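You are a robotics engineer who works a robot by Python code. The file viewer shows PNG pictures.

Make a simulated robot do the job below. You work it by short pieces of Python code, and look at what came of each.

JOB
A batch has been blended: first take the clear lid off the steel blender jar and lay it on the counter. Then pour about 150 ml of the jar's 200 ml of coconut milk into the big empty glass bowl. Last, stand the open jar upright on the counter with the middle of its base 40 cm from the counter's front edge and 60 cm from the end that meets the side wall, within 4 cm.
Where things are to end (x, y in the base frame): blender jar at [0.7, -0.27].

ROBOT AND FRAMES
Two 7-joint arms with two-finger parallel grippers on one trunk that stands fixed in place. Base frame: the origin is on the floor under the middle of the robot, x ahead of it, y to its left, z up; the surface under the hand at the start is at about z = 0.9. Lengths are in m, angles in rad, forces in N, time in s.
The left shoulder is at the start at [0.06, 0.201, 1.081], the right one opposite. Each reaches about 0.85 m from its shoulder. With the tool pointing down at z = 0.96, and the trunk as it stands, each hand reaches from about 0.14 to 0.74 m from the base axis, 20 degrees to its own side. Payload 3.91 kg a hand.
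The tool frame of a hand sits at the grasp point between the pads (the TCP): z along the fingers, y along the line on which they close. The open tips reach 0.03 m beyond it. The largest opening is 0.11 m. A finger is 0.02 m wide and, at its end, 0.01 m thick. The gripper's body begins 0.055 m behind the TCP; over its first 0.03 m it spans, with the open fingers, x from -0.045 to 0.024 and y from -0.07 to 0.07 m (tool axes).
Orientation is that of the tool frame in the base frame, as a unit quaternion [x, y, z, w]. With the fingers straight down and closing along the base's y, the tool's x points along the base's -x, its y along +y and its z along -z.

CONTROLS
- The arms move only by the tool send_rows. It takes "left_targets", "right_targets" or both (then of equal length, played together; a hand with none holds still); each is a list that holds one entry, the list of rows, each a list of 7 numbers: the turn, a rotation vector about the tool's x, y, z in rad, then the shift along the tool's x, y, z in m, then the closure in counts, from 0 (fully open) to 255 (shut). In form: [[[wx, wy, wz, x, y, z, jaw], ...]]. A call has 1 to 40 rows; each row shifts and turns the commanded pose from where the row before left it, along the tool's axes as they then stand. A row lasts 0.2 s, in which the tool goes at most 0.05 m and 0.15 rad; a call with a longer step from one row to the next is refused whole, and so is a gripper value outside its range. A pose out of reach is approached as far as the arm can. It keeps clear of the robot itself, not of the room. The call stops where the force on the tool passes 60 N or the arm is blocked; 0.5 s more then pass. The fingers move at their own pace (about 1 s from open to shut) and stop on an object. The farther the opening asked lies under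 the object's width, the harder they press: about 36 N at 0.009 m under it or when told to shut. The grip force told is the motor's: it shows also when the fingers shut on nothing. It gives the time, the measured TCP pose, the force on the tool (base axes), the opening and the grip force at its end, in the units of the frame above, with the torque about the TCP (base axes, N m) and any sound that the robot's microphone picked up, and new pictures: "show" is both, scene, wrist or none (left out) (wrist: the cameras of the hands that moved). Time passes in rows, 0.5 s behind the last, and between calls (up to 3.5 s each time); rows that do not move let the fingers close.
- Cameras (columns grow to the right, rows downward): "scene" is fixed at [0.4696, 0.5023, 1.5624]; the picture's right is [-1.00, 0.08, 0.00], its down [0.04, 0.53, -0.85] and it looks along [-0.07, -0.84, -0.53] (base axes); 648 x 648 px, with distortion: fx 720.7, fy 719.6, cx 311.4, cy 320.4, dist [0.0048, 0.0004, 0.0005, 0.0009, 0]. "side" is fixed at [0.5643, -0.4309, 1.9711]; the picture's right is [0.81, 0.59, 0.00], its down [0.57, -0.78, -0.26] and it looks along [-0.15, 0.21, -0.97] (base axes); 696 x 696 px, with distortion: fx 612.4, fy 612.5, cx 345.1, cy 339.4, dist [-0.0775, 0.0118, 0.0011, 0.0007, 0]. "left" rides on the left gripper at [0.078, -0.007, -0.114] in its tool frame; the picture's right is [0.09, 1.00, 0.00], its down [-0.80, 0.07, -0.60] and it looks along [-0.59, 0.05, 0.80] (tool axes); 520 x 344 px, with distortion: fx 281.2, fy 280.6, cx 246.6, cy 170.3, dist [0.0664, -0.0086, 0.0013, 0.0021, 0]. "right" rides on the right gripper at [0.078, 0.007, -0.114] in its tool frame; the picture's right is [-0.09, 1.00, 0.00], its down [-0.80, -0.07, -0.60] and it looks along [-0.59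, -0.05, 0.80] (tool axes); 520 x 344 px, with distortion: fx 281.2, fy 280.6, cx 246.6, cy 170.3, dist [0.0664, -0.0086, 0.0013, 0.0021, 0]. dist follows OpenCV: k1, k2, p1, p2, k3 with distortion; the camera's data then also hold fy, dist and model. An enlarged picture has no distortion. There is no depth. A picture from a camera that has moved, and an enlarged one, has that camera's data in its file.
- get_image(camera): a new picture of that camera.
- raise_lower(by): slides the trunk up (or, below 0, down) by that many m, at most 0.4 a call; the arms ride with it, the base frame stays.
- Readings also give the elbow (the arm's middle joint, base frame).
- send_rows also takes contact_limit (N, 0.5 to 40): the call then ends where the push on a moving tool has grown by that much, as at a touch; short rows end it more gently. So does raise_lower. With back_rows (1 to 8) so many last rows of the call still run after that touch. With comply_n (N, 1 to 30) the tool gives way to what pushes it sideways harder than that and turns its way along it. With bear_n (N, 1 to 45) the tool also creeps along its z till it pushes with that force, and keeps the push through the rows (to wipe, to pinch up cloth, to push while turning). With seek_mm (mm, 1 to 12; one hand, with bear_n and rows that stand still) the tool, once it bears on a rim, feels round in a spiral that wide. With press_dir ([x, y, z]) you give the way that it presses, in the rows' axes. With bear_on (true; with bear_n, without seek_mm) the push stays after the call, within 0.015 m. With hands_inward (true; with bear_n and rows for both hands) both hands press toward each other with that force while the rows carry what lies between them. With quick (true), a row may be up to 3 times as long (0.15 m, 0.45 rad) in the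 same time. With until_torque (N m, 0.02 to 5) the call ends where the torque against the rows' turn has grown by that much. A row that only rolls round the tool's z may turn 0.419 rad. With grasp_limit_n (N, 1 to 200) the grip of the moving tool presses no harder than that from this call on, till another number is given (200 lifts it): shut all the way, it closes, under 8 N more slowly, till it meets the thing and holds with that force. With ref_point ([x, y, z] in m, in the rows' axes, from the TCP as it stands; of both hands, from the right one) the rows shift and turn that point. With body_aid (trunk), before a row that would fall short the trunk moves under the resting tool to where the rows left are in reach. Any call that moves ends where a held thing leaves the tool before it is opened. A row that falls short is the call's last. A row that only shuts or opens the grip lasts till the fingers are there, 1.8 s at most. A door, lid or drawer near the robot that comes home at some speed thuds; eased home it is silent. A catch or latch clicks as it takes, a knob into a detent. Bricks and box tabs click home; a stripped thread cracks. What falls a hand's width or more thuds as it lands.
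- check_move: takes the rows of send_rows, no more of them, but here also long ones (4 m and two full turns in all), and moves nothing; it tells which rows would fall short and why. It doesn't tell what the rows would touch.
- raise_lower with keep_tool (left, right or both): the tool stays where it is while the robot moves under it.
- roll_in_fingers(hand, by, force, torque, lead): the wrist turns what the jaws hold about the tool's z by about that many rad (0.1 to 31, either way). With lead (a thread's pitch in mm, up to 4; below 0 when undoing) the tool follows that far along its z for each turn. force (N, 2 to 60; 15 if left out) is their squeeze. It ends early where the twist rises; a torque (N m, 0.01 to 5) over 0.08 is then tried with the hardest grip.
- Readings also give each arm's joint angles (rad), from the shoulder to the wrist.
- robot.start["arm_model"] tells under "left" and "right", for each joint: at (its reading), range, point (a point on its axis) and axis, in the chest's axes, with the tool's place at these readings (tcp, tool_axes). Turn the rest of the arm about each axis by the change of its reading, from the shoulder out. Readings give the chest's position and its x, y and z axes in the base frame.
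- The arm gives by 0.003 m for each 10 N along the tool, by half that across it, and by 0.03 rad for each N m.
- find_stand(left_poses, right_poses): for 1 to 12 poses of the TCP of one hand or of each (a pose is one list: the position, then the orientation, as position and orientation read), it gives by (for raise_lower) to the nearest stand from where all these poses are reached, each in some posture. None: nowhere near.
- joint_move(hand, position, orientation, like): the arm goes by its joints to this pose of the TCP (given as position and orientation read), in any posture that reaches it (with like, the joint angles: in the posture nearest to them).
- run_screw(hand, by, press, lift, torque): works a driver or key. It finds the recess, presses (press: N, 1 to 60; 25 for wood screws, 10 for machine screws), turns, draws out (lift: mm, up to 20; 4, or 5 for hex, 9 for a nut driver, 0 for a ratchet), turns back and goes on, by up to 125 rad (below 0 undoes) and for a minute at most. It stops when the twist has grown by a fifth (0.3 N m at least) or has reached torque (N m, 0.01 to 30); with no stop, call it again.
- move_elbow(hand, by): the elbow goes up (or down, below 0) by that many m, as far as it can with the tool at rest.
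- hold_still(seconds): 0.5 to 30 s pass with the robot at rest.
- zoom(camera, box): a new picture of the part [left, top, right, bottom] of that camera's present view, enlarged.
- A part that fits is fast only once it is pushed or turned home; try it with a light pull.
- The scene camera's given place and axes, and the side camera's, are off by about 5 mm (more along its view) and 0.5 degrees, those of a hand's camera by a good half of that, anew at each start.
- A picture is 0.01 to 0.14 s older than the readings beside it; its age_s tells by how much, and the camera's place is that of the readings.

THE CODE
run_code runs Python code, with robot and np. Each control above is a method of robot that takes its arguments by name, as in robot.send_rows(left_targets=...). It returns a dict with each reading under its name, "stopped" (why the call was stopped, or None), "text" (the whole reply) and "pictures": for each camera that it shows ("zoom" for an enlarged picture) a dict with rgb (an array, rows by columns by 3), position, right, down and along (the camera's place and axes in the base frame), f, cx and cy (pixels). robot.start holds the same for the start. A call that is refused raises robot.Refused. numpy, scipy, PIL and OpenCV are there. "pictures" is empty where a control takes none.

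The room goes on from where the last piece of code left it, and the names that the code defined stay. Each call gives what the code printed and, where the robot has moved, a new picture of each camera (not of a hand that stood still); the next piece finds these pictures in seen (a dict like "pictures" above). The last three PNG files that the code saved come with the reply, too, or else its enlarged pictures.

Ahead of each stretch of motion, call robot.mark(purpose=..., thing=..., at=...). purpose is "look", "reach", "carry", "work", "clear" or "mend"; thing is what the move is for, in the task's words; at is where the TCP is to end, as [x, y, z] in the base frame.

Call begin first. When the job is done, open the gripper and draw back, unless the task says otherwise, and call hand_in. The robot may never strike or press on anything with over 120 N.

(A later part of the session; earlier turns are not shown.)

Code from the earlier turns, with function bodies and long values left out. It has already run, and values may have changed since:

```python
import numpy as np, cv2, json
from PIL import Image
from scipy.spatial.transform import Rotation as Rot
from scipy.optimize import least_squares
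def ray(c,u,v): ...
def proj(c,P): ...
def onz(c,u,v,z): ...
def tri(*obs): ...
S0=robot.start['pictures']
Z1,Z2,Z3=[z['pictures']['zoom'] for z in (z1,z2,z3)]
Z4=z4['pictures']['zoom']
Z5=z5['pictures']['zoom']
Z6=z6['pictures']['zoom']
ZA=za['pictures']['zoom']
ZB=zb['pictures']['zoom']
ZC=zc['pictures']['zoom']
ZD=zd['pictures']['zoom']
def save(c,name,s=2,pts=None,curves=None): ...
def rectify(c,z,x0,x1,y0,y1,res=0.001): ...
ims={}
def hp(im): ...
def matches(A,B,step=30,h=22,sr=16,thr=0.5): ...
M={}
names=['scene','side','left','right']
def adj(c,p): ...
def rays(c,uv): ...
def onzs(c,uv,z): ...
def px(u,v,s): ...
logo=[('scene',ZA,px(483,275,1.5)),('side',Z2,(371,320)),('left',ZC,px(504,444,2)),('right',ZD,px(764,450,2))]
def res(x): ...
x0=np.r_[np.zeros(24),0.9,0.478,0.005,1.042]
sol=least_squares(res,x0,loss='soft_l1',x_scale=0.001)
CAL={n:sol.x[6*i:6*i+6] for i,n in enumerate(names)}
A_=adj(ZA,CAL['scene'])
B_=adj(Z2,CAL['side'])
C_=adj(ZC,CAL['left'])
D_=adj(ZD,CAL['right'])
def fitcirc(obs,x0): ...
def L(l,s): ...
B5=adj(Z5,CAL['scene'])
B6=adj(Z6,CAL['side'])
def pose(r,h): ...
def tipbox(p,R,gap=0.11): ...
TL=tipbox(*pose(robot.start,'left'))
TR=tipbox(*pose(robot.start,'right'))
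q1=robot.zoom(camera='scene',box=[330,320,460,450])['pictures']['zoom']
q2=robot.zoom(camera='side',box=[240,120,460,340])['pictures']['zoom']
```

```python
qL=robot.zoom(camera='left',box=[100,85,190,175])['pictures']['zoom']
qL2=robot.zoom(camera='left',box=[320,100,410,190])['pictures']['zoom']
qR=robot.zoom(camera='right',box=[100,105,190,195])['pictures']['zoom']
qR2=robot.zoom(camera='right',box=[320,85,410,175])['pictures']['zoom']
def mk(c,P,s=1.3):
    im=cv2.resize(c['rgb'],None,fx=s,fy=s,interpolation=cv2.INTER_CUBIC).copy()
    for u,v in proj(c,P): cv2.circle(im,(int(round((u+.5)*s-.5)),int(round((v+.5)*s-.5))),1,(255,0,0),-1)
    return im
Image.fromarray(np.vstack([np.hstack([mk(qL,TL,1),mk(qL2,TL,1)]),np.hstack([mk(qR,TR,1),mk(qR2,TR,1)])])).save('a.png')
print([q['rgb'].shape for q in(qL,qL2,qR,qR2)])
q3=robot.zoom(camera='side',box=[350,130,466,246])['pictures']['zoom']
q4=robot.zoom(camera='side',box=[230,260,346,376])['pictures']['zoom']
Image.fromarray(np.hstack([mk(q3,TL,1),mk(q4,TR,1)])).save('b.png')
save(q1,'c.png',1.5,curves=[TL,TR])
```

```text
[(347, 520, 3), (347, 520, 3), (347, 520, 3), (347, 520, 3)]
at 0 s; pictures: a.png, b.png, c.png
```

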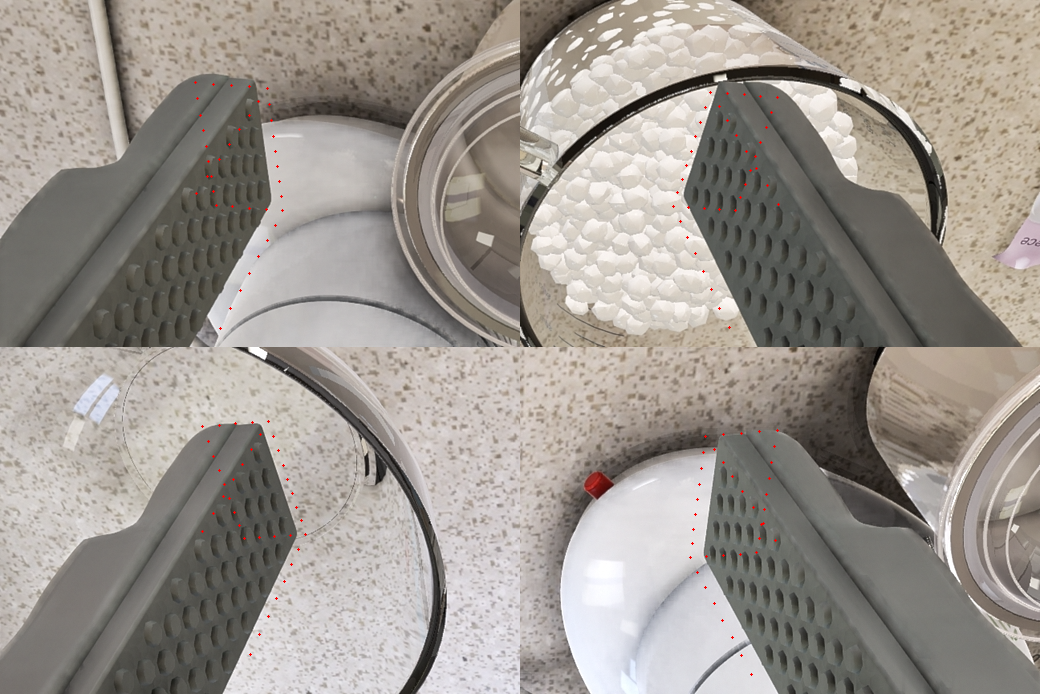

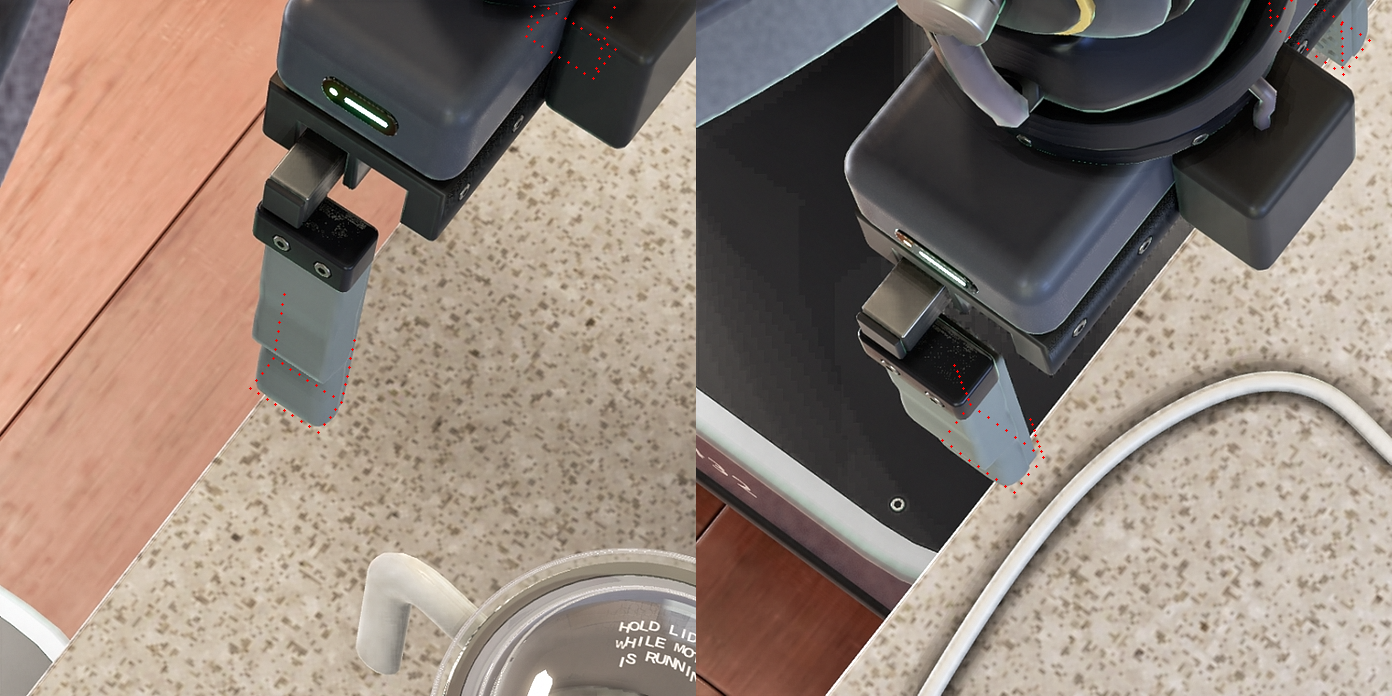

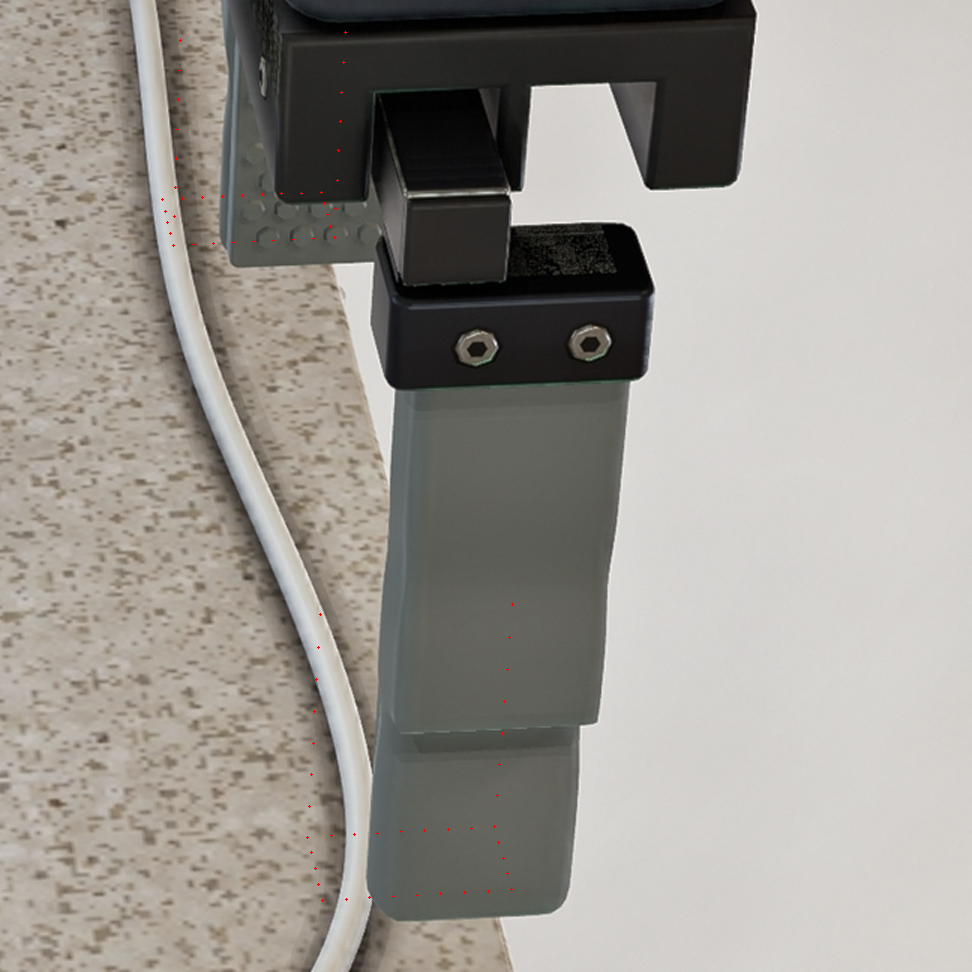

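```python
pL,RL=pose(robot.start,'left');pR,RR=pose(robot.start,'right')
def known(g):
    return [('left',qL,(255,80),pL+RL.apply([.01,-g,.03])),('left',qL,(271,203),pL+RL.apply([-.01,-g,.03])),
    ('left',qL2,(199,84),pL+RL.apply([.01,g,.03])),('left',qL2,(164,201),pL+RL.apply([-.01,g,.03])),
    ('right',qR,(260,77),pR+RR.apply([.01,-g,.03])),('right',qR,(297,189),pR+RR.apply([-.01,-g,.03])),
    ('right',qR2,(198,89),pR+RR.apply([.01,g,.03])),('right',qR2,(185,208),pR+RR.apply([-.01,g,.03])),
    ('scene',q1,px(230,266,1.5),pL+RL.apply([-.01,-g,.03])),('scene',q1,px(470,917,1.5),pL+RL.apply([0,g+.008,.03])),
    ('side',q3,(287,409),pL+RL.apply([0,-g-.008,.03])),('side',q4,(314,487),pR+RR.apply([-.01,-g-.008,.03]))]
def res2(x):
    r=[res(x[:28])]
    for n,c,uv,P in known(x[28]):
        i=names.index(n);o,d=ray(adj(c,x[6*i:6*i+6]),*uv);e=P-o
        r.append((e-d*(e@d))/(0.0004 if i>1 else 0.0006))
    r.append([(x[28]-0.0555)/0.0007])
    return np.concatenate(r)
sol=least_squares(res2,np.r_[x0,0.055],loss='soft_l1',f_scale=2,x_scale=0.001)
print(sol.x[:24].reshape(4,6).round(4),sol.x[24:],np.median(abs(sol.fun)),sol.fun[-37:].round(1))
CAL={n:sol.x[6*i:6*i+6] for i,n in enumerate(names)}
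ZT=sol.x[24]
def meas():
    global A_,B_,C_,D_,B5,B6
    A_=adj(ZA,CAL['scene']);B_=adj(Z2,CAL['side']);C_=adj(ZC,CAL['left']);D_=adj(ZD,CAL['right'])
    print('flange',fitcirc([(A_,L([(49,420),(500,66),(922,400),(210,155),(800,165),(100,595)],1.5)),(B_,[(168,350),(550,355),(360,172),(360,524)]),(C_,L([(173,355),(520,61),(520,651),(846,380)],2)),(D_,L([(830,109),(600,642),(393,480),(1036,250)],2))],[.478,.005,1.01,.06]))
    print('ring up',fitcirc([(A_,L([(171,345),(490,577),(798,345),(300,537),(700,514)],1.5)),(C_,L([(510,189),(267,390),(749,400),(350,232),(680,255)],2)),(D_,L([(800,222),(509,480),(600,320)],2))],[.478,.005,1.03,.045]))
    print('ring low',fitcirc([(A_,L([(148,400),(490,637),(829,385),(300,595),(700,579)],1.5)),(C_,L([(510,148),(252,370),(765,370),(350,193),(680,205)],2)),(D_,L([(800,189),(474,470),(600,273)],2))],[.478,.005,1.02,.045]))
    print('jar inner rim',fitcirc([(A_,L([(108,420),(490,661),(490,100),(868,400)],1.5)),(C_,L([(520,110),(221,360),(802,370),(510,619)],2)),(D_,L([(830,157),(440,480),(590,615),(1007,260)],2))],[.478,.005,1.02,.05]))
    B5=adj(Z5,CAL['scene']);B6=adj(Z6,CAL['side'])
    print('bowl rim',fitcirc([(B5,[(84,300),(310,410),(548,275),(320,173),(150,381),(480,367)]),(B6,[(80,350),(340,84),(592,345),(335,611),(153,164),(519,530)])],[.51,-.45,1.0,.1]))
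meas()
```

```text
[[ 0.0014  0.      0.0024 -0.0026  0.0011  0.009 ]
 [ 0.0032  0.0012 -0.0039 -0.0003  0.0023  0.0046]
 [ 0.0028  0.0006  0.0002 -0.0005  0.0092 -0.0036]
 [ 0.0001 -0.0001 -0.0014 -0.0006 -0.0016 -0.0001]] [0.90138287 0.47808085 0.0036316  1.04392851 0.05625474] 0.18439615358713443 [-0.3 -0.5  0.   0.1 -0.1  0.1 -0.6  0.6 -0.  -0.6 -0.4 -0.5 -0.5 -0.6
  0.   0.  -0.4  0.2  0.1  0.1  0.1  1.3 -1.1  0.4  2.4  0.3 -1.   1.6
  0.7 -1.2 -1.4  2.1  1.4 -0.4  1.1  0.3  1.1]
flange (array([0.4782, 0.0037, 1.0235, 0.06  ]), 0.00059)
ring up (array([0.4773, 0.0041, 1.0338, 0.0421]), 0.00039)
ring low (array([0.4771, 0.0042, 1.0273, 0.0458]), 0.00054)
jar inner rim (array([0.4768, 0.0039, 1.0272, 0.0515]), 0.00092)
bowl rim (array([ 0.5149, -0.4504,  1.0042,  0.1087]), 0.00076)
at 0 s; pictures: none, as the robot has not moved
```

```python
JC=np.array([0.4778,0.0038])
ZB_=adj(ZB,CAL['scene']);Z3_=adj(Z3,CAL['left']);Z4_=adj(Z4,CAL['right']);Z1_=adj(Z1,CAL['scene'])
print('handle end',tri((Z1_,519,427),(B_,126,272),(Z3_,277,33),(Z4_,399,58)))
print('handle root',tri((C_,*px(598,45,2)),(D_,*px(792,88,2))))
# rectify onto the handle's vertical plane
def rectplane(c,o,e1,e2,a0,a1,b0,b1,res=0.00025,grid=0.01):
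    a=np.arange(a0,a1,res);b=np.arange(b1,b0,-res)
    Aa,Bb=np.meshgrid(a,b)
    P=np.array(o)+Aa.reshape(-1,1)*np.array(e1)+Bb.reshape(-1,1)*np.array(e2)
    uv=proj(c,P).reshape(Aa.shape+(2,)).astype(np.float32)
    im=cv2.remap(c['rgb'],uv[...,0],uv[...,1],cv2.INTER_CUBIC)
    ov=im.copy()
    for t in np.arange(np.ceil(a0/grid)*grid,a1,grid):
        x=int(round((t-a0)/res));cv2.line(ov,(x,0),(x,im.shape[0]),(255,0,0),1);cv2.putText(im,'%d'%round(t*1000),(x+1,10),0,.33,(0,0,255));cv2.putText(ov,'%d'%round(t*1000),(x+1,10),0,.33,(0,0,255))
    for t in np.arange(np.ceil(b0/grid)*grid,b1,grid):
        y=int(round((b1-t)/res));cv2.line(ov,(0,y),(im.shape[1],y),(255,0,0),1);cv2.putText(im,'%d'%round(t*1000),(1,y-1),0,.33,(0,0,255));cv2.putText(ov,'%d'%round(t*1000),(1,y-1),0,.33,(0,0,255))
    return cv2.addWeighted(im,.7,ov,.3,0)
he=tri((Z1_,519,427),(B_,126,272),(Z3_,277,33),(Z4_,399,58))[0]
az=np.arctan2(*(he[:2]-JC)[::-1]);print(np.degrees(az))
er=np.array([np.cos(az),np.sin(az),0])
o=[JC[0],JC[1],0]
Image.fromarray(np.hstack([rectplane(c,o,er,[0,0,1],0.02,0.125,0.9,1.05) for c in(Z1_,Z4_,B_)])).save('a.png')
save(ZB,'b.png',1.5)
```

```text
handle end (array([0.389 , 0.0193, 0.9366]), [0.0009, 0.0022, 0.0029, 0.0015])
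handle root (array([0.4224, 0.0152, 1.0011]), [0.0004, 0.0004])
170.0987984057599
at 0 s; pictures: a.png, b.png
```

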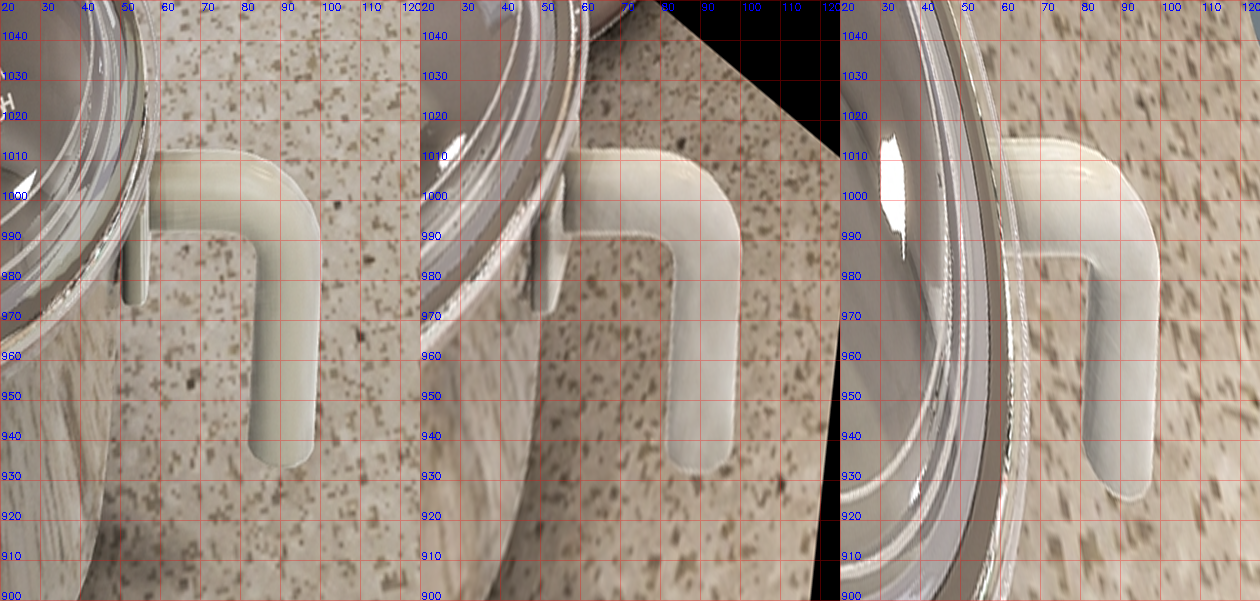

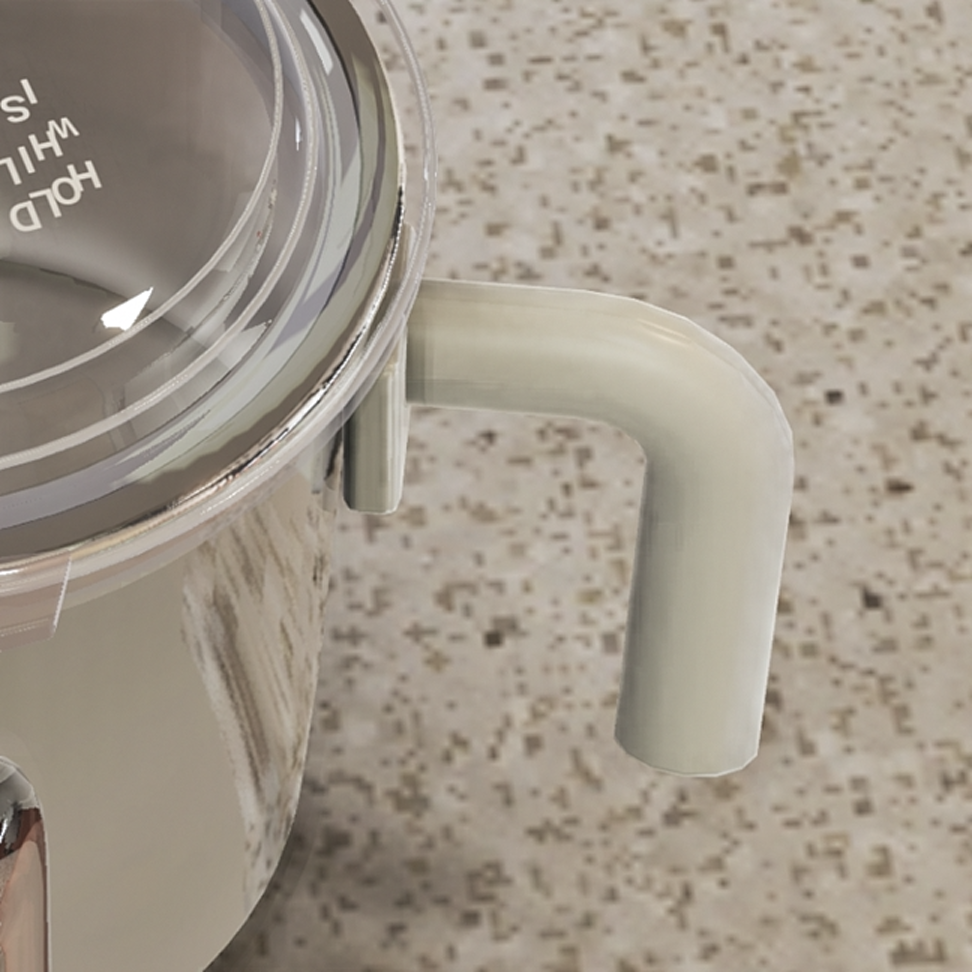

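```python
SC=adj(S0['scene'],CAL['scene']);SD=adj(S0['side'],CAL['side']);LC=adj(S0['left'],CAL['left']);RC=adj(S0['right'],CAL['right'])
w1=adj(robot.zoom(camera='scene',box=[90,370,250,530])['pictures']['zoom'],CAL['scene'])
w2=adj(robot.zoom(camera='side',box=[400,140,620,400])['pictures']['zoom'],CAL['side'])
def circ(c,r,z,n=120): 
    t=np.linspace(0,2*np.pi,n,endpoint=False);return np.stack([c[0]+r*np.cos(t),c[1]+r*np.sin(t),np.full(n,z)],1)
print('left cam box',tri((SC,503,222),(SD,378,68)))
print('left black box',tri((SC,343,285),(SD,457,135)))
print('coupler',tri((SC,167,427),(SD,490,316)))
print('jug handle top',tri((Z1_,247,520),(B_,520,152),(Z3_,395,241)))
save(w1,'a.png',1.3);save(w2,'b.png',1.5)
save(Z1_,'c.png',1.5,curves=[circ(JC,.046,.915),circ(JC,.049,.96),circ(JC,.052,1.01),circ(JC,.044,.901)])
```

```text
left cam box (array([0.291 , 0.0103, 1.3366]), [0.0019, 0.0019])
left black box (array([0.4123, 0.0174, 1.291 ]), [0.0013, 0.0013])
coupler (array([ 0.579 , -0.0772,  1.0773]), [0.0014, 0.0014])
jug handle top (array([0.4826, 0.0991, 1.0058]), [0.0008, 0.0005, 0.0006])
at 0 s; pictures: a.png, b.png, c.png
```

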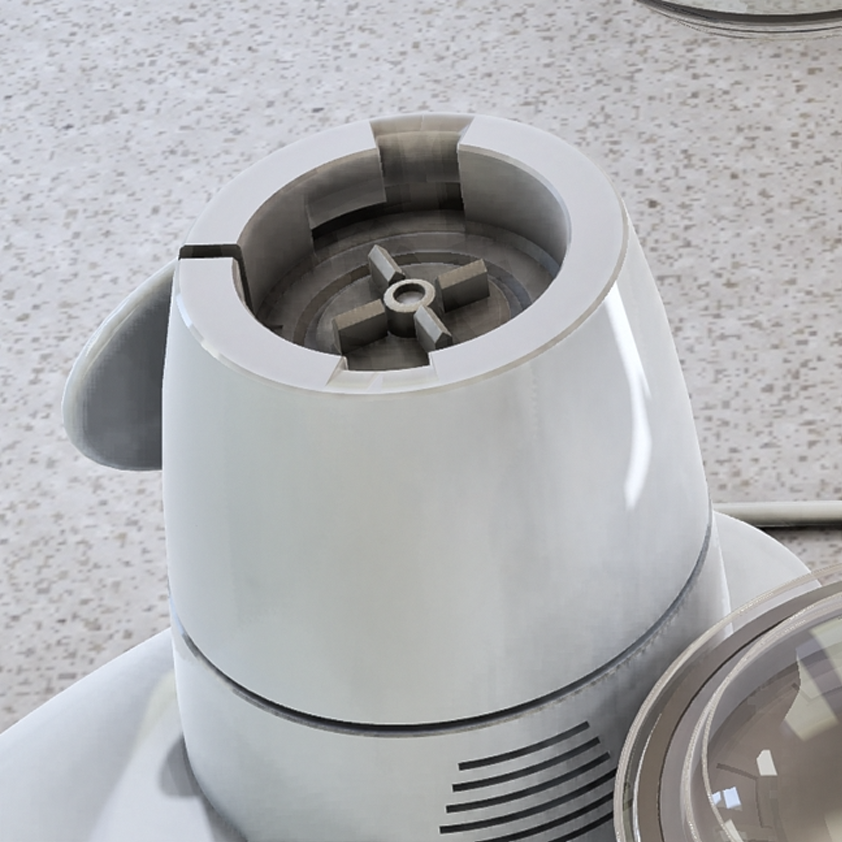

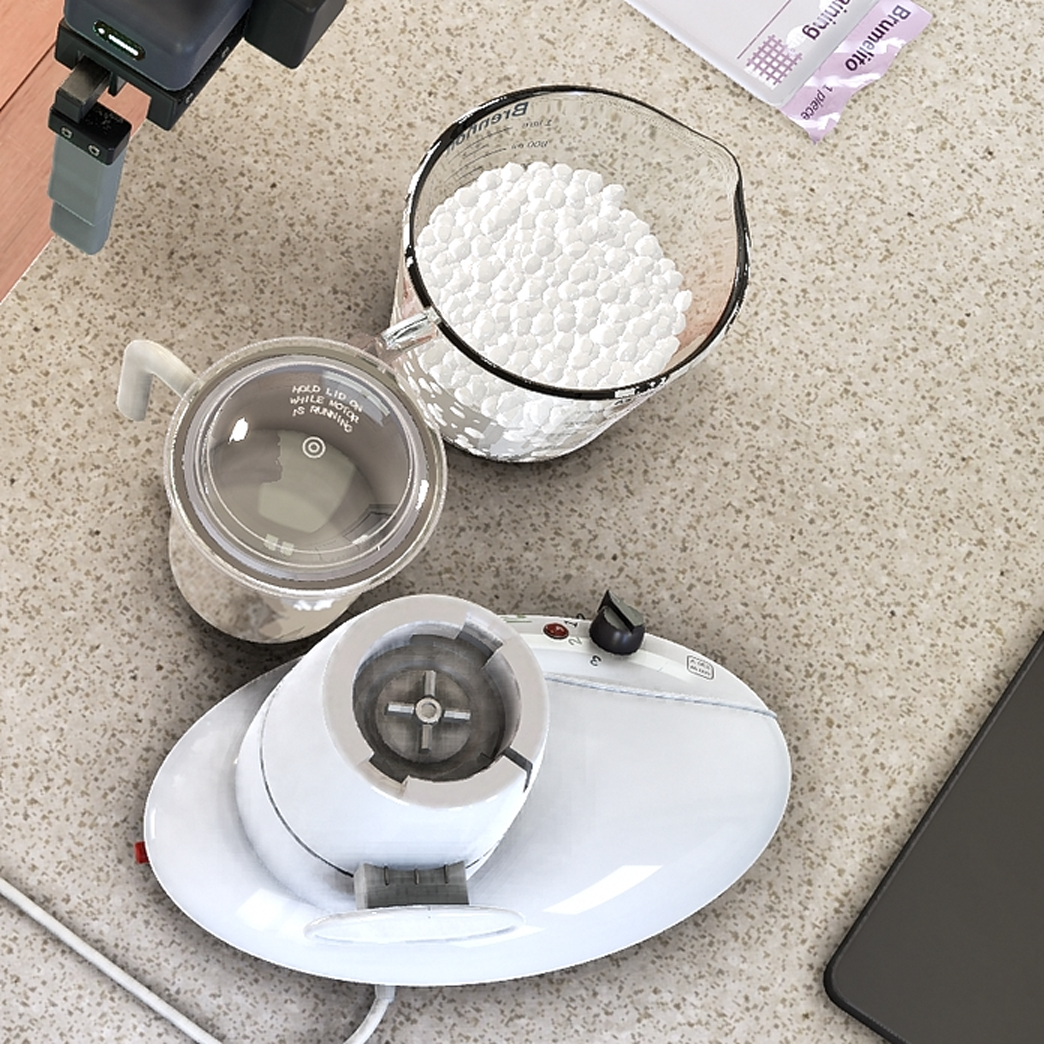

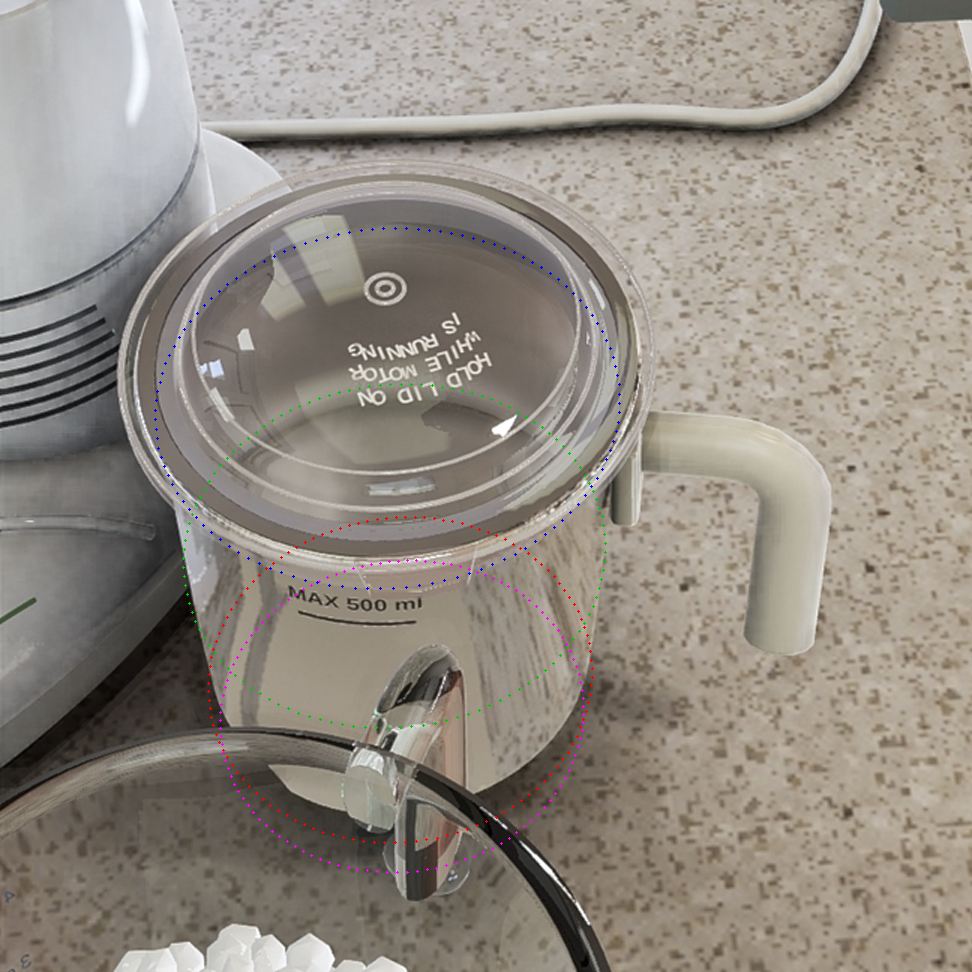

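```python
print('jug rim',fitcirc([(w2,L([(408,260),(560,89),(590,391),(745,280),(470,352),(450,140)],1.5)),(Z1_,[(160,488),(60,507),(330,555),(395,640)]),(LC,L([(735,430),(770,347),(900,297),(1018,380)],2.5))],[.5,.17,1.03,.07]))
print('tower top',fitcirc([(w1,L([(176,290),(370,393),(628,230),(430,113)],1.3)),(w2,L([(323,700),(435,595),(547,700),(435,805)],1.5))],[.58,-.077,1.1,.045]))
print('packet',[onz(SD,u,v,ZT).round(3) for u,v in[(521,127),(584,174),(612,144),(549,98)]])
print('edge',[onz(SD,u,v,ZT).round(3) for u,v in[(520,39),(62,622),(200,449),(696,132)]])
AM=robot.start['arm_model']
def fk(h,q,dz=0):
    m=AM[h];T=np.eye(4);pts=[]
    for a,p,q0,qq in zip(m['axis'],m['point'],m['at'],q):
        a=np.array(a)/np.linalg.norm(a);p=np.array(p)
        pts.append(T[:3,:3]@p+T[:3,3])
        R=Rot.from_rotvec(a*(qq-q0)).as_matrix();E=np.eye(4);E[:3,:3]=R;E[:3,3]=p-R@p;T=T@E
    c=np.array([0.0023,0.0004,1.0796+dz])
    return T[:3,:3]@m['tcp']+T[:3,3]+c,Rot.from_matrix(T[:3,:3]@np.array(m['tool_axes']).T),np.array(pts)+c
def ik(h,p,R,q0,dz=0):
    lo,hi=np.array(AM[h]['range']).T
    def f(q):
        pp,RR_,_=fk(h,q,dz);return np.r_[(pp-p)*100,(RR_*R.inv()).as_rotvec()*30,(q-q0)*0.1]
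    s=least_squares(f,np.clip(q0,lo+.021,hi-.021),bounds=(lo+.02,hi-.02));return s.x,np.linalg.norm(s.fun[:6])
def ori(pitch,yaw):
    # pitch: degrees below the horizontal (90 = straight down); yaw: heading in degrees
    return Rot.from_euler('z',yaw,degrees=True)*Rot.from_euler('y',90+pitch,degrees=True)
def rows_from(p,R,path):
    out=[]
    for pp,RR_,j in path:
        out.append([float(x) for x in np.r_[(R.inv()*RR_).as_rotvec(),R.inv().apply(pp-p)]]+[int(round(j))]);p,R=pp,RR_
    return out
def grasp_handle(pitch,rt=0.0635,zt=0.9945):
    R=ori(pitch,-9.9);tip=np.r_[JC,0]+er*rt+[0,0,zt]
    return tip-R.apply([0,0,.03]),R
print(ori(90,0).as_quat())
for pit in(15,20,30):
    g,Rg=grasp_handle(pit)
    q,e=ik('right',g,Rg,np.array(AM['right']['at']));print(pit,g.round(3),q.round(2),round(e,3),fk('right',q)[2][[3,5]].round(2).tolist())
    r=robot.check_move(right_targets=[rows_from(pR,RR,[(g+[0,0,.07],Rg,100),(g,Rg,100)])]);print(r['text'])
```

```text
jug rim (array([0.5142, 0.1668, 1.0144, 0.0739]), 0.0013)
tower top (array([ 0.5775, -0.0778,  1.0904,  0.0425]), 0.00074)
packet [array([0.418, 0.369, 0.901]), array([0.576, 0.353, 0.901]), array([0.587, 0.449, 0.901]), array([0.429, 0.465, 0.901])]
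edge [array([0.302, 0.557, 0.901]), array([ 0.305, -0.866,  0.901]), array([ 0.31 , -0.507,  0.901]), array([0.715, 0.584, 0.901])]
[0.000000e+00 1.000000e+00 0.000000e+00 6.123234e-17]
15 [0.387 0.02  1.002] [-0.5   1.08  0.6   2.23 -2.06  1.88  2.62] 0.002 [[0.32, -0.12, 1.28], [0.19, 0.05, 1.06]]
every row is in reach
20 [0.387 0.02  1.005] [-0.48  1.01  0.63  2.23 -2.    1.78  2.57] 0.002 [[0.32, -0.14, 1.29], [0.2, 0.05, 1.07]]
every row is in reach
30 [0.39  0.019 1.01 ] [-0.45  0.88  0.67  2.2  -1.86  1.56  2.44] 0.002 [[0.3, -0.17, 1.32], [0.21, 0.05, 1.11]]
every row is in reach
at 0 s; pictures: scene, side
```

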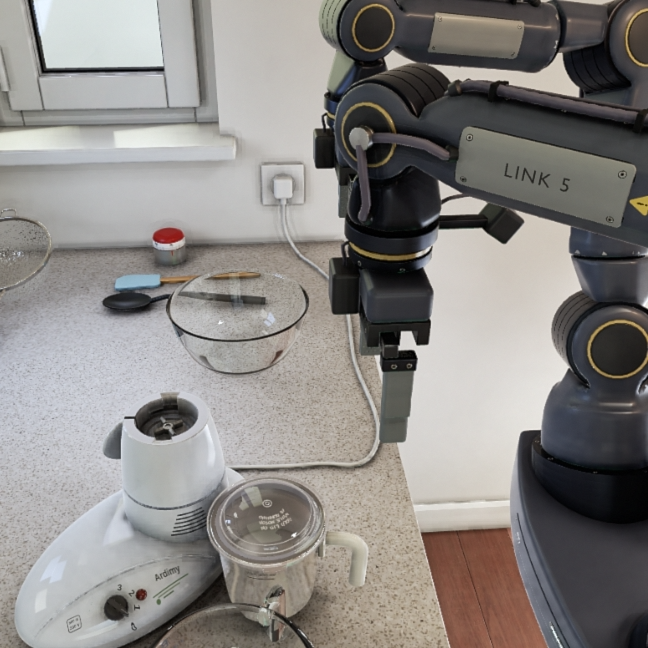

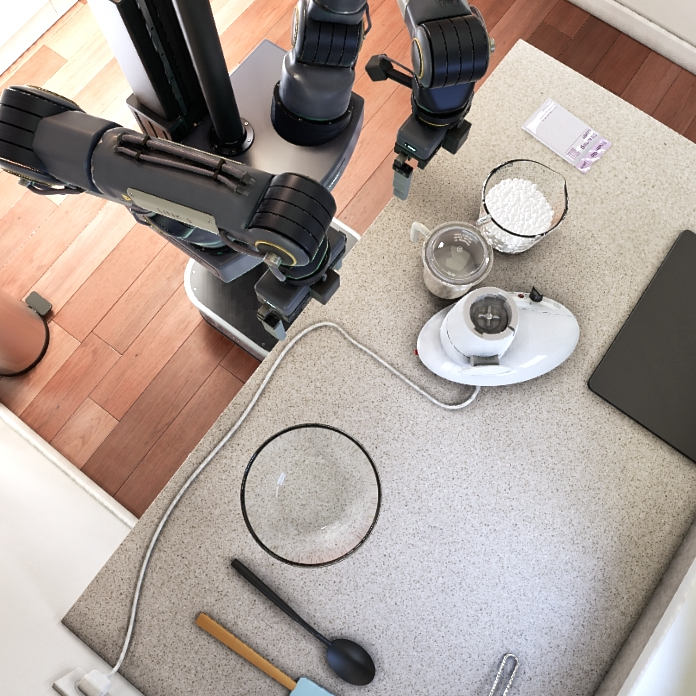

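```python
from scipy.interpolate import CubicSpline,PchipInterpolator
from scipy.spatial.transform import RotationSpline,Slerp
BC=np.array([0.515,-0.4504]);TW=np.array([0.5775,-0.0778])
def jarR(head,tilt): return Rot.from_euler('z',head,degrees=True)*Rot.from_euler('y',tilt,degrees=True)
def setgrasp(g,Rg):
    global GP,GR
    Rj=jarR(-9.9,0);GP=Rj.inv().apply(g-np.r_[JC,ZT]);GR=Rj.inv()*Rg
def tcp_of(base,head,tilt):
    Rj=jarR(head,tilt);return np.array(base)+Rj.apply(GP),Rj*GR
LIP=np.array([0.056,0,0.121])
def base_of_lip(lip,head,tilt): return np.array(lip)-jarR(head,tilt).apply(LIP)
jarpts=np.vstack([circ([0,0],r,z,36) for r,z in[(.04,0),(.04,.012),(.04,.022),(.045,.026),(.047,.045),(.0485,.06),(.05,.08),(.051,.1),(.057,.121)]])
def bowl_r(z): return np.interp(z-ZT,[0,.01,.03,.05,.075,.103],[.05,.063,.082,.094,.103,.106])
bowlpts=np.vstack([circ(BC,bowl_r(z),z,120) for z in np.linspace(ZT,1.005,14)])
towerpts=np.vstack([circ(TW,r,z,60) for r,z in[(.0425,1.09),(.02,1.09),(.05,1.06),(.056,1.03),(.06,1.0),(.062,.97),(.065,.95)]])
from scipy.spatial import cKDTree
kb,kt=cKDTree(bowlpts),cKDTree(towerpts)
def clear(base,head,tilt):
    P=np.array(base)+jarR(head,tilt).apply(jarpts);return round(kb.query(P)[0].min(),3),round(kt.query(P)[0].min(),3)
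for pit in(20,30):
    g,Rg=grasp_handle(pit);setgrasp(g,Rg)
    H=-35;u=np.array([np.cos(np.radians(H)),np.sin(np.radians(H)),0]);B3=np.r_[BC,0]
    W=[([JC[0],JC[1],ZT],-9.9,0),([.47,.004,.98],-10,0),([.46,-.02,1.06],-13,0),([.46,-.10,1.10],-20,0),([.46,-.2,1.10],-27,0),([.46,-.3,1.07],-33,0)]
    for t,d,z in[(15,0.0,1.135),(35,0,1.10),(50,0,1.07),(60,0,1.05),(75,0,1.025),(50,0,1.07),(20,0,1.13)]:
        W.append((base_of_lip(B3+u*d+[0,0,z],H,t),H,t))
    W+=[([.58,-.36,1.04],-25,0),([.70,-.27,.98],-15,0),([.70,-.27,ZT],-15,0)]
    q=np.array(AM['right']['at']);q,_=ik('right',g,Rg,q)
    for w in W:
        p,R=tcp_of(*w);q,e=ik('right',p,R,q);print(np.round(w[0],3),w[1:],p.round(3),q.round(2),round(e,2),fk('right',q)[2][3].round(2),clear(*w))
    r=robot.check_move(right_targets=[rows_from(pR,RR,[(g+[0,0,.07],Rg,100)]+[(*tcp_of(*w),100) for w in W])]);print(r['text'])
```

```text
[0.478 0.004 0.901] (-9.9, 0) [0.387 0.02  1.005] [-0.48  1.01  0.63  2.23 -2.    1.78  2.57] 0.0 [ 0.32 -0.14  1.29] (np.float64(0.293), np.float64(0.018))
[0.47  0.004 0.98 ] (-10, 0) [0.38  0.02  1.083] [-0.46  0.79  0.79  2.21 -1.84  1.74  2.36] 0.0 [ 0.27 -0.18  1.34] (np.float64(0.304), np.float64(0.031))
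[ 0.46 -0.02  1.06] (-13, 0) [3.710e-01 1.000e-03 1.163e+00] [-0.42  0.55  0.92  2.14 -1.67  1.72  2.14] 0.0 [ 0.22 -0.23  1.37] (np.float64(0.293), np.float64(0.041))
[ 0.46 -0.1   1.1 ] (-20, 0) [ 0.374 -0.069  1.203] [-0.26  0.29  0.94  2.16 -1.55  1.62  2.01] 0.0 [ 0.15 -0.29  1.39] (np.float64(0.229), np.float64(0.038))
[ 0.46 -0.2   1.1 ] (-27, 0) [ 0.378 -0.158  1.203] [-0.12 -0.    0.79  2.27 -1.5   1.37  1.94] 0.0 [ 0.06 -0.32  1.4 ] (np.float64(0.146), np.float64(0.088))
[ 0.46 -0.3   1.07] (-33, 0) [ 0.383 -0.25   1.173] [ 0.03 -0.16  0.56  2.4  -1.65  1.12  1.98] 0.0 [ 0.01 -0.31  1.39] (np.float64(0.067), np.float64(0.161))
[ 0.445 -0.401  1.033] (-35, 15) [ 0.394 -0.366  1.156] [ 0.15 -0.28  0.12  2.24 -1.4   0.66  1.41] 0.0 [-0.03 -0.3   1.39] (np.float64(0.03), np.float64(0.252))
[ 0.421 -0.384  1.033] (-35, 35) [ 0.408 -0.375  1.17 ] [ 0.06 -0.17  0.01  1.91 -0.79  0.92  0.81] 0.0 [ 0.   -0.31  1.39] (np.float64(0.015), np.float64(0.247))
[ 0.41  -0.377  1.035] (-35, 50) [ 0.426 -0.388  1.172] [ 0.1  -0.   -0.04  1.64 -0.53  1.16  0.55] 0.0 [ 0.06 -0.32  1.4 ] (np.float64(0.002), np.float64(0.246))
[ 0.406 -0.374  1.038] (-35, 60) [ 0.442 -0.399  1.169] [ 0.15  0.14 -0.05  1.43 -0.41  1.34  0.44] 0.0 [ 0.11 -0.32  1.39] (np.float64(0.006), np.float64(0.245))
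[ 0.407 -0.375  1.048] (-35, 75) [ 0.47  -0.419  1.163] [ 0.24  0.39 -0.05  1.06 -0.29  1.67  0.31] 0.0 [ 0.19 -0.34  1.36] (np.float64(0.008), np.float64(0.247))
[ 0.41  -0.377  1.035] (-35, 50) [ 0.426 -0.388  1.172] [ 0.16 -0.    0.03  1.64 -0.53  1.16  0.55] 0.0 [ 0.06 -0.32  1.4 ] (np.float64(0.002), np.float64(0.246))
[ 0.438 -0.396  1.035] (-35, 20) [ 0.396 -0.367  1.164] [ 0.2  -0.27  0.16  2.16 -1.16  0.69  1.18] 0.0 [-0.03 -0.29  1.39] (np.float64(0.03), np.float64(0.251))
[ 0.58 -0.36  1.04] (-25, 0) [ 0.497 -0.321  1.143] [ 0.2   0.06  0.24  2.2  -2.21  0.72  2.13] 0.0 [ 0.08 -0.32  1.4 ] (np.float64(0.035), np.float64(0.185))
[ 0.7  -0.27  0.98] (-15, 0) [ 0.611 -0.246  1.083] [ 0.14  0.5   0.27  1.93 -2.42  0.77  2.21] 0.0 [ 0.22 -0.32  1.35] (np.float64(0.107), np.float64(0.123))
[ 0.7   -0.27   0.901] (-15, 0) [ 0.611 -0.246  1.005] [ 0.21  0.69  0.27  1.95 -2.64  0.93  2.39] 0.0 [ 0.27 -0.33  1.31] (np.float64(0.097), np.float64(0.113))
every row is in reach
[0.478 0.004 0.901] (-9.9, 0) [0.39  0.019 1.01 ] [-0.45  0.88  0.67  2.2  -1.86  1.56  2.44] 0.0 [ 0.3  -0.17  1.32] (np.float64(0.293), np.float64(0.018))
[0.47  0.004 0.98 ] (-10, 0) [0.382 0.02  1.088] [-0.43  0.67  0.8   2.15 -1.67  1.55  2.23] 0.0 [ 0.25 -0.21  1.36] (np.float64(0.304), np.float64(0.031))
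[ 0.46 -0.02  1.06] (-13, 0) [0.373 0.    1.168] [-0.38  0.46  0.91  2.05 -1.49  1.57  2.  ] 0.0 [ 0.2  -0.25  1.38] (np.float64(0.293), np.float64(0.041))
[ 0.46 -0.1   1.1 ] (-20, 0) [ 0.376 -0.069  1.208] [-0.24  0.21  0.9   2.06 -1.36  1.5   1.85] 0.0 [ 0.13 -0.3   1.4 ] (np.float64(0.229), np.float64(0.038))
[ 0.46 -0.2   1.1 ] (-27, 0) [ 0.38  -0.159  1.208] [-0.12 -0.06  0.73  2.16 -1.29  1.28  1.73] 0.0 [ 0.04 -0.32  1.4 ] (np.float64(0.146), np.float64(0.088))
[ 0.46 -0.3   1.07] (-33, 0) [ 0.385 -0.251  1.178] [ 0.01 -0.21  0.5   2.29 -1.39  1.04  1.7 ] 0.0 [-0.01 -0.31  1.39] (np.float64(0.067), np.float64(0.161))
[ 0.445 -0.401  1.033] (-35, 15) [ 0.397 -0.368  1.16 ] [ 0.09 -0.24  0.06  2.1  -1.05  0.76  1.07] 0.0 [-0.02 -0.31  1.39] (np.float64(0.03), np.float64(0.252))
[ 0.421 -0.384  1.033] (-35, 35) [ 0.411 -0.378  1.173] [ 0.08 -0.09 -0.01  1.76 -0.61  1.09  0.64] 0.0 [ 0.03 -0.31  1.4 ] (np.float64(0.015), np.float64(0.247))
[ 0.41  -0.377  1.035] (-35, 50) [ 0.43  -0.391  1.173] [ 0.14  0.1  -0.03  1.47 -0.42  1.35  0.46] 0.0 [ 0.09 -0.32  1.39] (np.float64(0.002), np.float64(0.246))
[ 0.406 -0.374  1.038] (-35, 60) [ 0.446 -0.402  1.17 ] [ 0.2   0.25 -0.04  1.26 -0.33  1.55  0.37] 0.0 [ 0.14 -0.33  1.38] (np.float64(0.006), np.float64(0.245))
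[ 0.407 -0.375  1.048] (-35, 75) [ 0.474 -0.422  1.162] [ 0.28  0.53 -0.04  0.85 -0.24  1.9   0.27] 0.0 [ 0.23 -0.34  1.34] (np.float64(0.008), np.float64(0.247))
[ 0.41  -0.377  1.035] (-35, 50) [ 0.43  -0.391  1.173] [ 0.19  0.1   0.03  1.47 -0.43  1.35  0.46] 0.0 [ 0.09 -0.32  1.39] (np.float64(0.002), np.float64(0.246))
[ 0.438 -0.396  1.035] (-35, 20) [ 0.399 -0.369  1.168] [ 0.2  -0.22  0.15  2.01 -0.87  0.82  0.9 ] 0.0 [-0.01 -0.3   1.39] (np.float64(0.03), np.float64(0.251))
[ 0.58 -0.36  1.04] (-25, 0) [ 0.499 -0.322  1.148] [ 0.15  0.03  0.21  2.08 -1.75  0.61  1.69] 0.0 [ 0.07 -0.32  1.4 ] (np.float64(0.035), np.float64(0.185))
[ 0.7  -0.27  0.98] (-15, 0) [ 0.614 -0.247  1.088] [ 0.09  0.45  0.24  1.83 -2.01  0.62  1.85] 0.0 [ 0.21 -0.32  1.36] (np.float64(0.107), np.float64(0.123))
[ 0.7   -0.27   0.901] (-15, 0) [ 0.614 -0.247  1.01 ] [ 0.19  0.62  0.29  1.89 -2.34  0.72  2.14] 0.0 [ 0.25 -0.33  1.32] (np.float64(0.097), np.float64(0.113))
every row is in reach
at 0 s; pictures: scene, side
```

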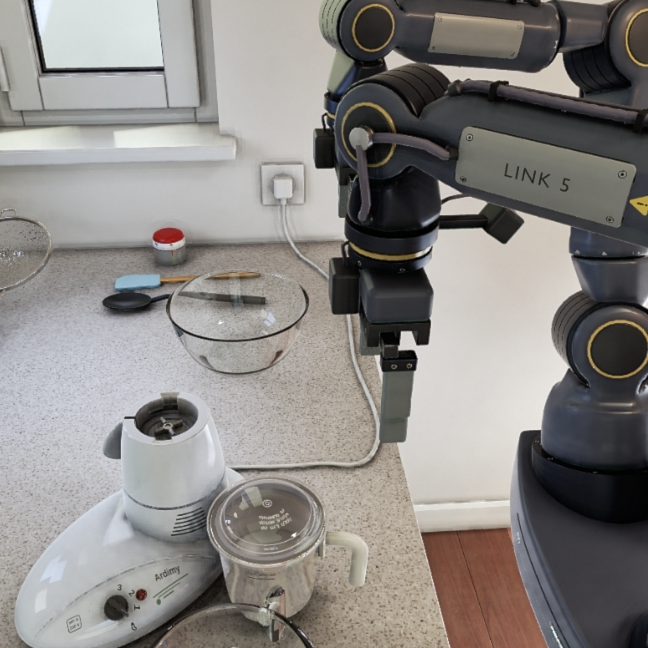

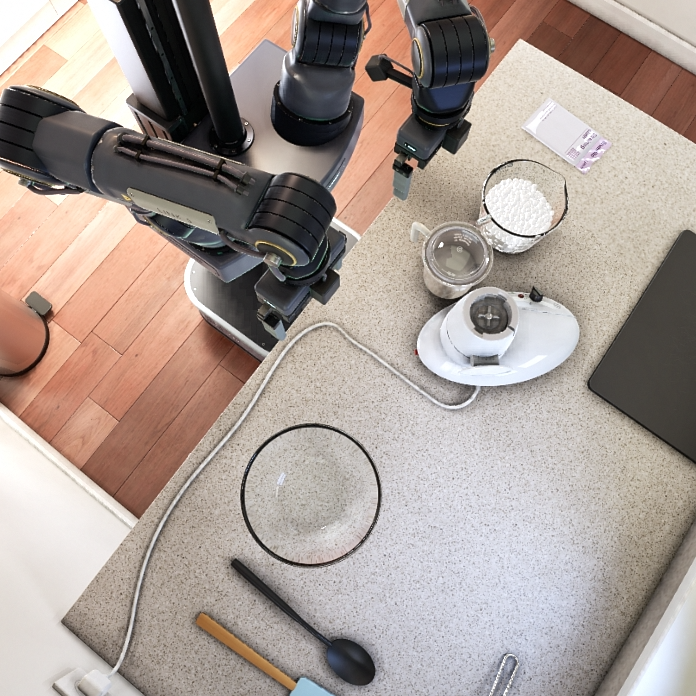

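```python
def smooth(way,n,ease=True):
    # way: list of (p,R,jaw); returns n poses on a flowing path through them
    P=np.array([w[0] for w in way]);Rs=Rot.from_quat([w[1].as_quat() for w in way]);J=np.array([w[2] for w in way],float)
    d=np.maximum(np.linalg.norm(np.diff(P,axis=0),axis=1),(Rs[:-1].inv()*Rs[1:]).magnitude()/3)+1e-6
    s=np.r_[0,np.cumsum(d)];s/=s[-1]
    t=np.arange(1,n+1)/n
    if ease:
        tt=np.linspace(0,1,1001);v=np.minimum(1,np.minimum(tt,1-tt)/0.3);v=v*v*(3-2*v)+0.03;c=np.cumsum(v);c=(c-c[0])/(c[-1]-c[0]);t=np.interp(t,tt,c)
    rv=(Rs[0].inv()*Rs).as_rotvec()
    fp,fr=PchipInterpolator(s,P),PchipInterpolator(s,rv)
    return [(fp(x),Rs[0]*Rot.from_rotvec(fr(x)),np.interp(x,s,J)) for x in t]
def mx(rows):
    a=np.array(rows);return np.linalg.norm(a[:,3:6],axis=1).max().round(3),np.linalg.norm(a[:,:3],axis=1).max().round(3)
def jaw(gap): return 255*(1-gap/0.11)
def show(r):
    print(r['text'])
g,Rg=grasp_handle(20);setgrasp(g,Rg)
RLid=ori(90,-25)
hoverL=np.r_[JC,1.088]
hoverR=g-Rg.apply([0,0,.022])
pathR=smooth([(pR,RR,0),(np.array([.36,-.10,1.14]),ori(50,-6),70),(np.array([.35,.015,1.06]),ori(24,-9.9),jaw(.045)),(hoverR,Rg,jaw(.045))],20)
pathL=smooth([(pL,RL,0),(np.array([.462,.006,1.165]),ori(90,-21),0),(hoverL,RLid,0)],14)
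pathL+= [pathL[-1]]*6
rowsR,rowsL=rows_from(pR,RR,pathR),rows_from(pL,RL,pathL)
print(mx(rowsR),mx(rowsL))
def skel(h,q):
    p,R,pts=fk(h,q);k=[pts[1],pts[3],pts[5],p+R.apply([0,0,.03])]
    S=[np.linspace(a,b,15) for a,b in zip(k[:-1],k[1:])]
    S.append(p+R.apply([[.1,0,-.125],[0,.07,-.06],[0,-.07,-.06],[-.06,0,-.11],[0,.06,.03],[0,-.06,.03]]));return np.vstack(S)
ql,qr=np.array(AM['left']['at']),np.array(AM['right']['at'])
for a,b in zip(pathL,pathR):
    ql,_=ik('left',a[0],a[1],ql);qr,_=ik('right',b[0],b[1],qr)
    print(round(cKDTree(skel('left',ql)).query(skel('right',qr))[0].min(),3),end=' ')
print(robot.check_move(left_targets=[rowsL],right_targets=[rowsR])['text'])
```

```text
(np.float64(0.032), np.float64(0.105)) (np.float64(0.02), np.float64(0.07))
0.128 0.125 0.118 0.109 0.101 0.095 0.085 0.074 0.067 0.067 0.074 0.081 0.08 0.086 0.086 0.086 0.086 0.087 0.088 0.089 every row is in reach
at 0 s; pictures: scene, side
```

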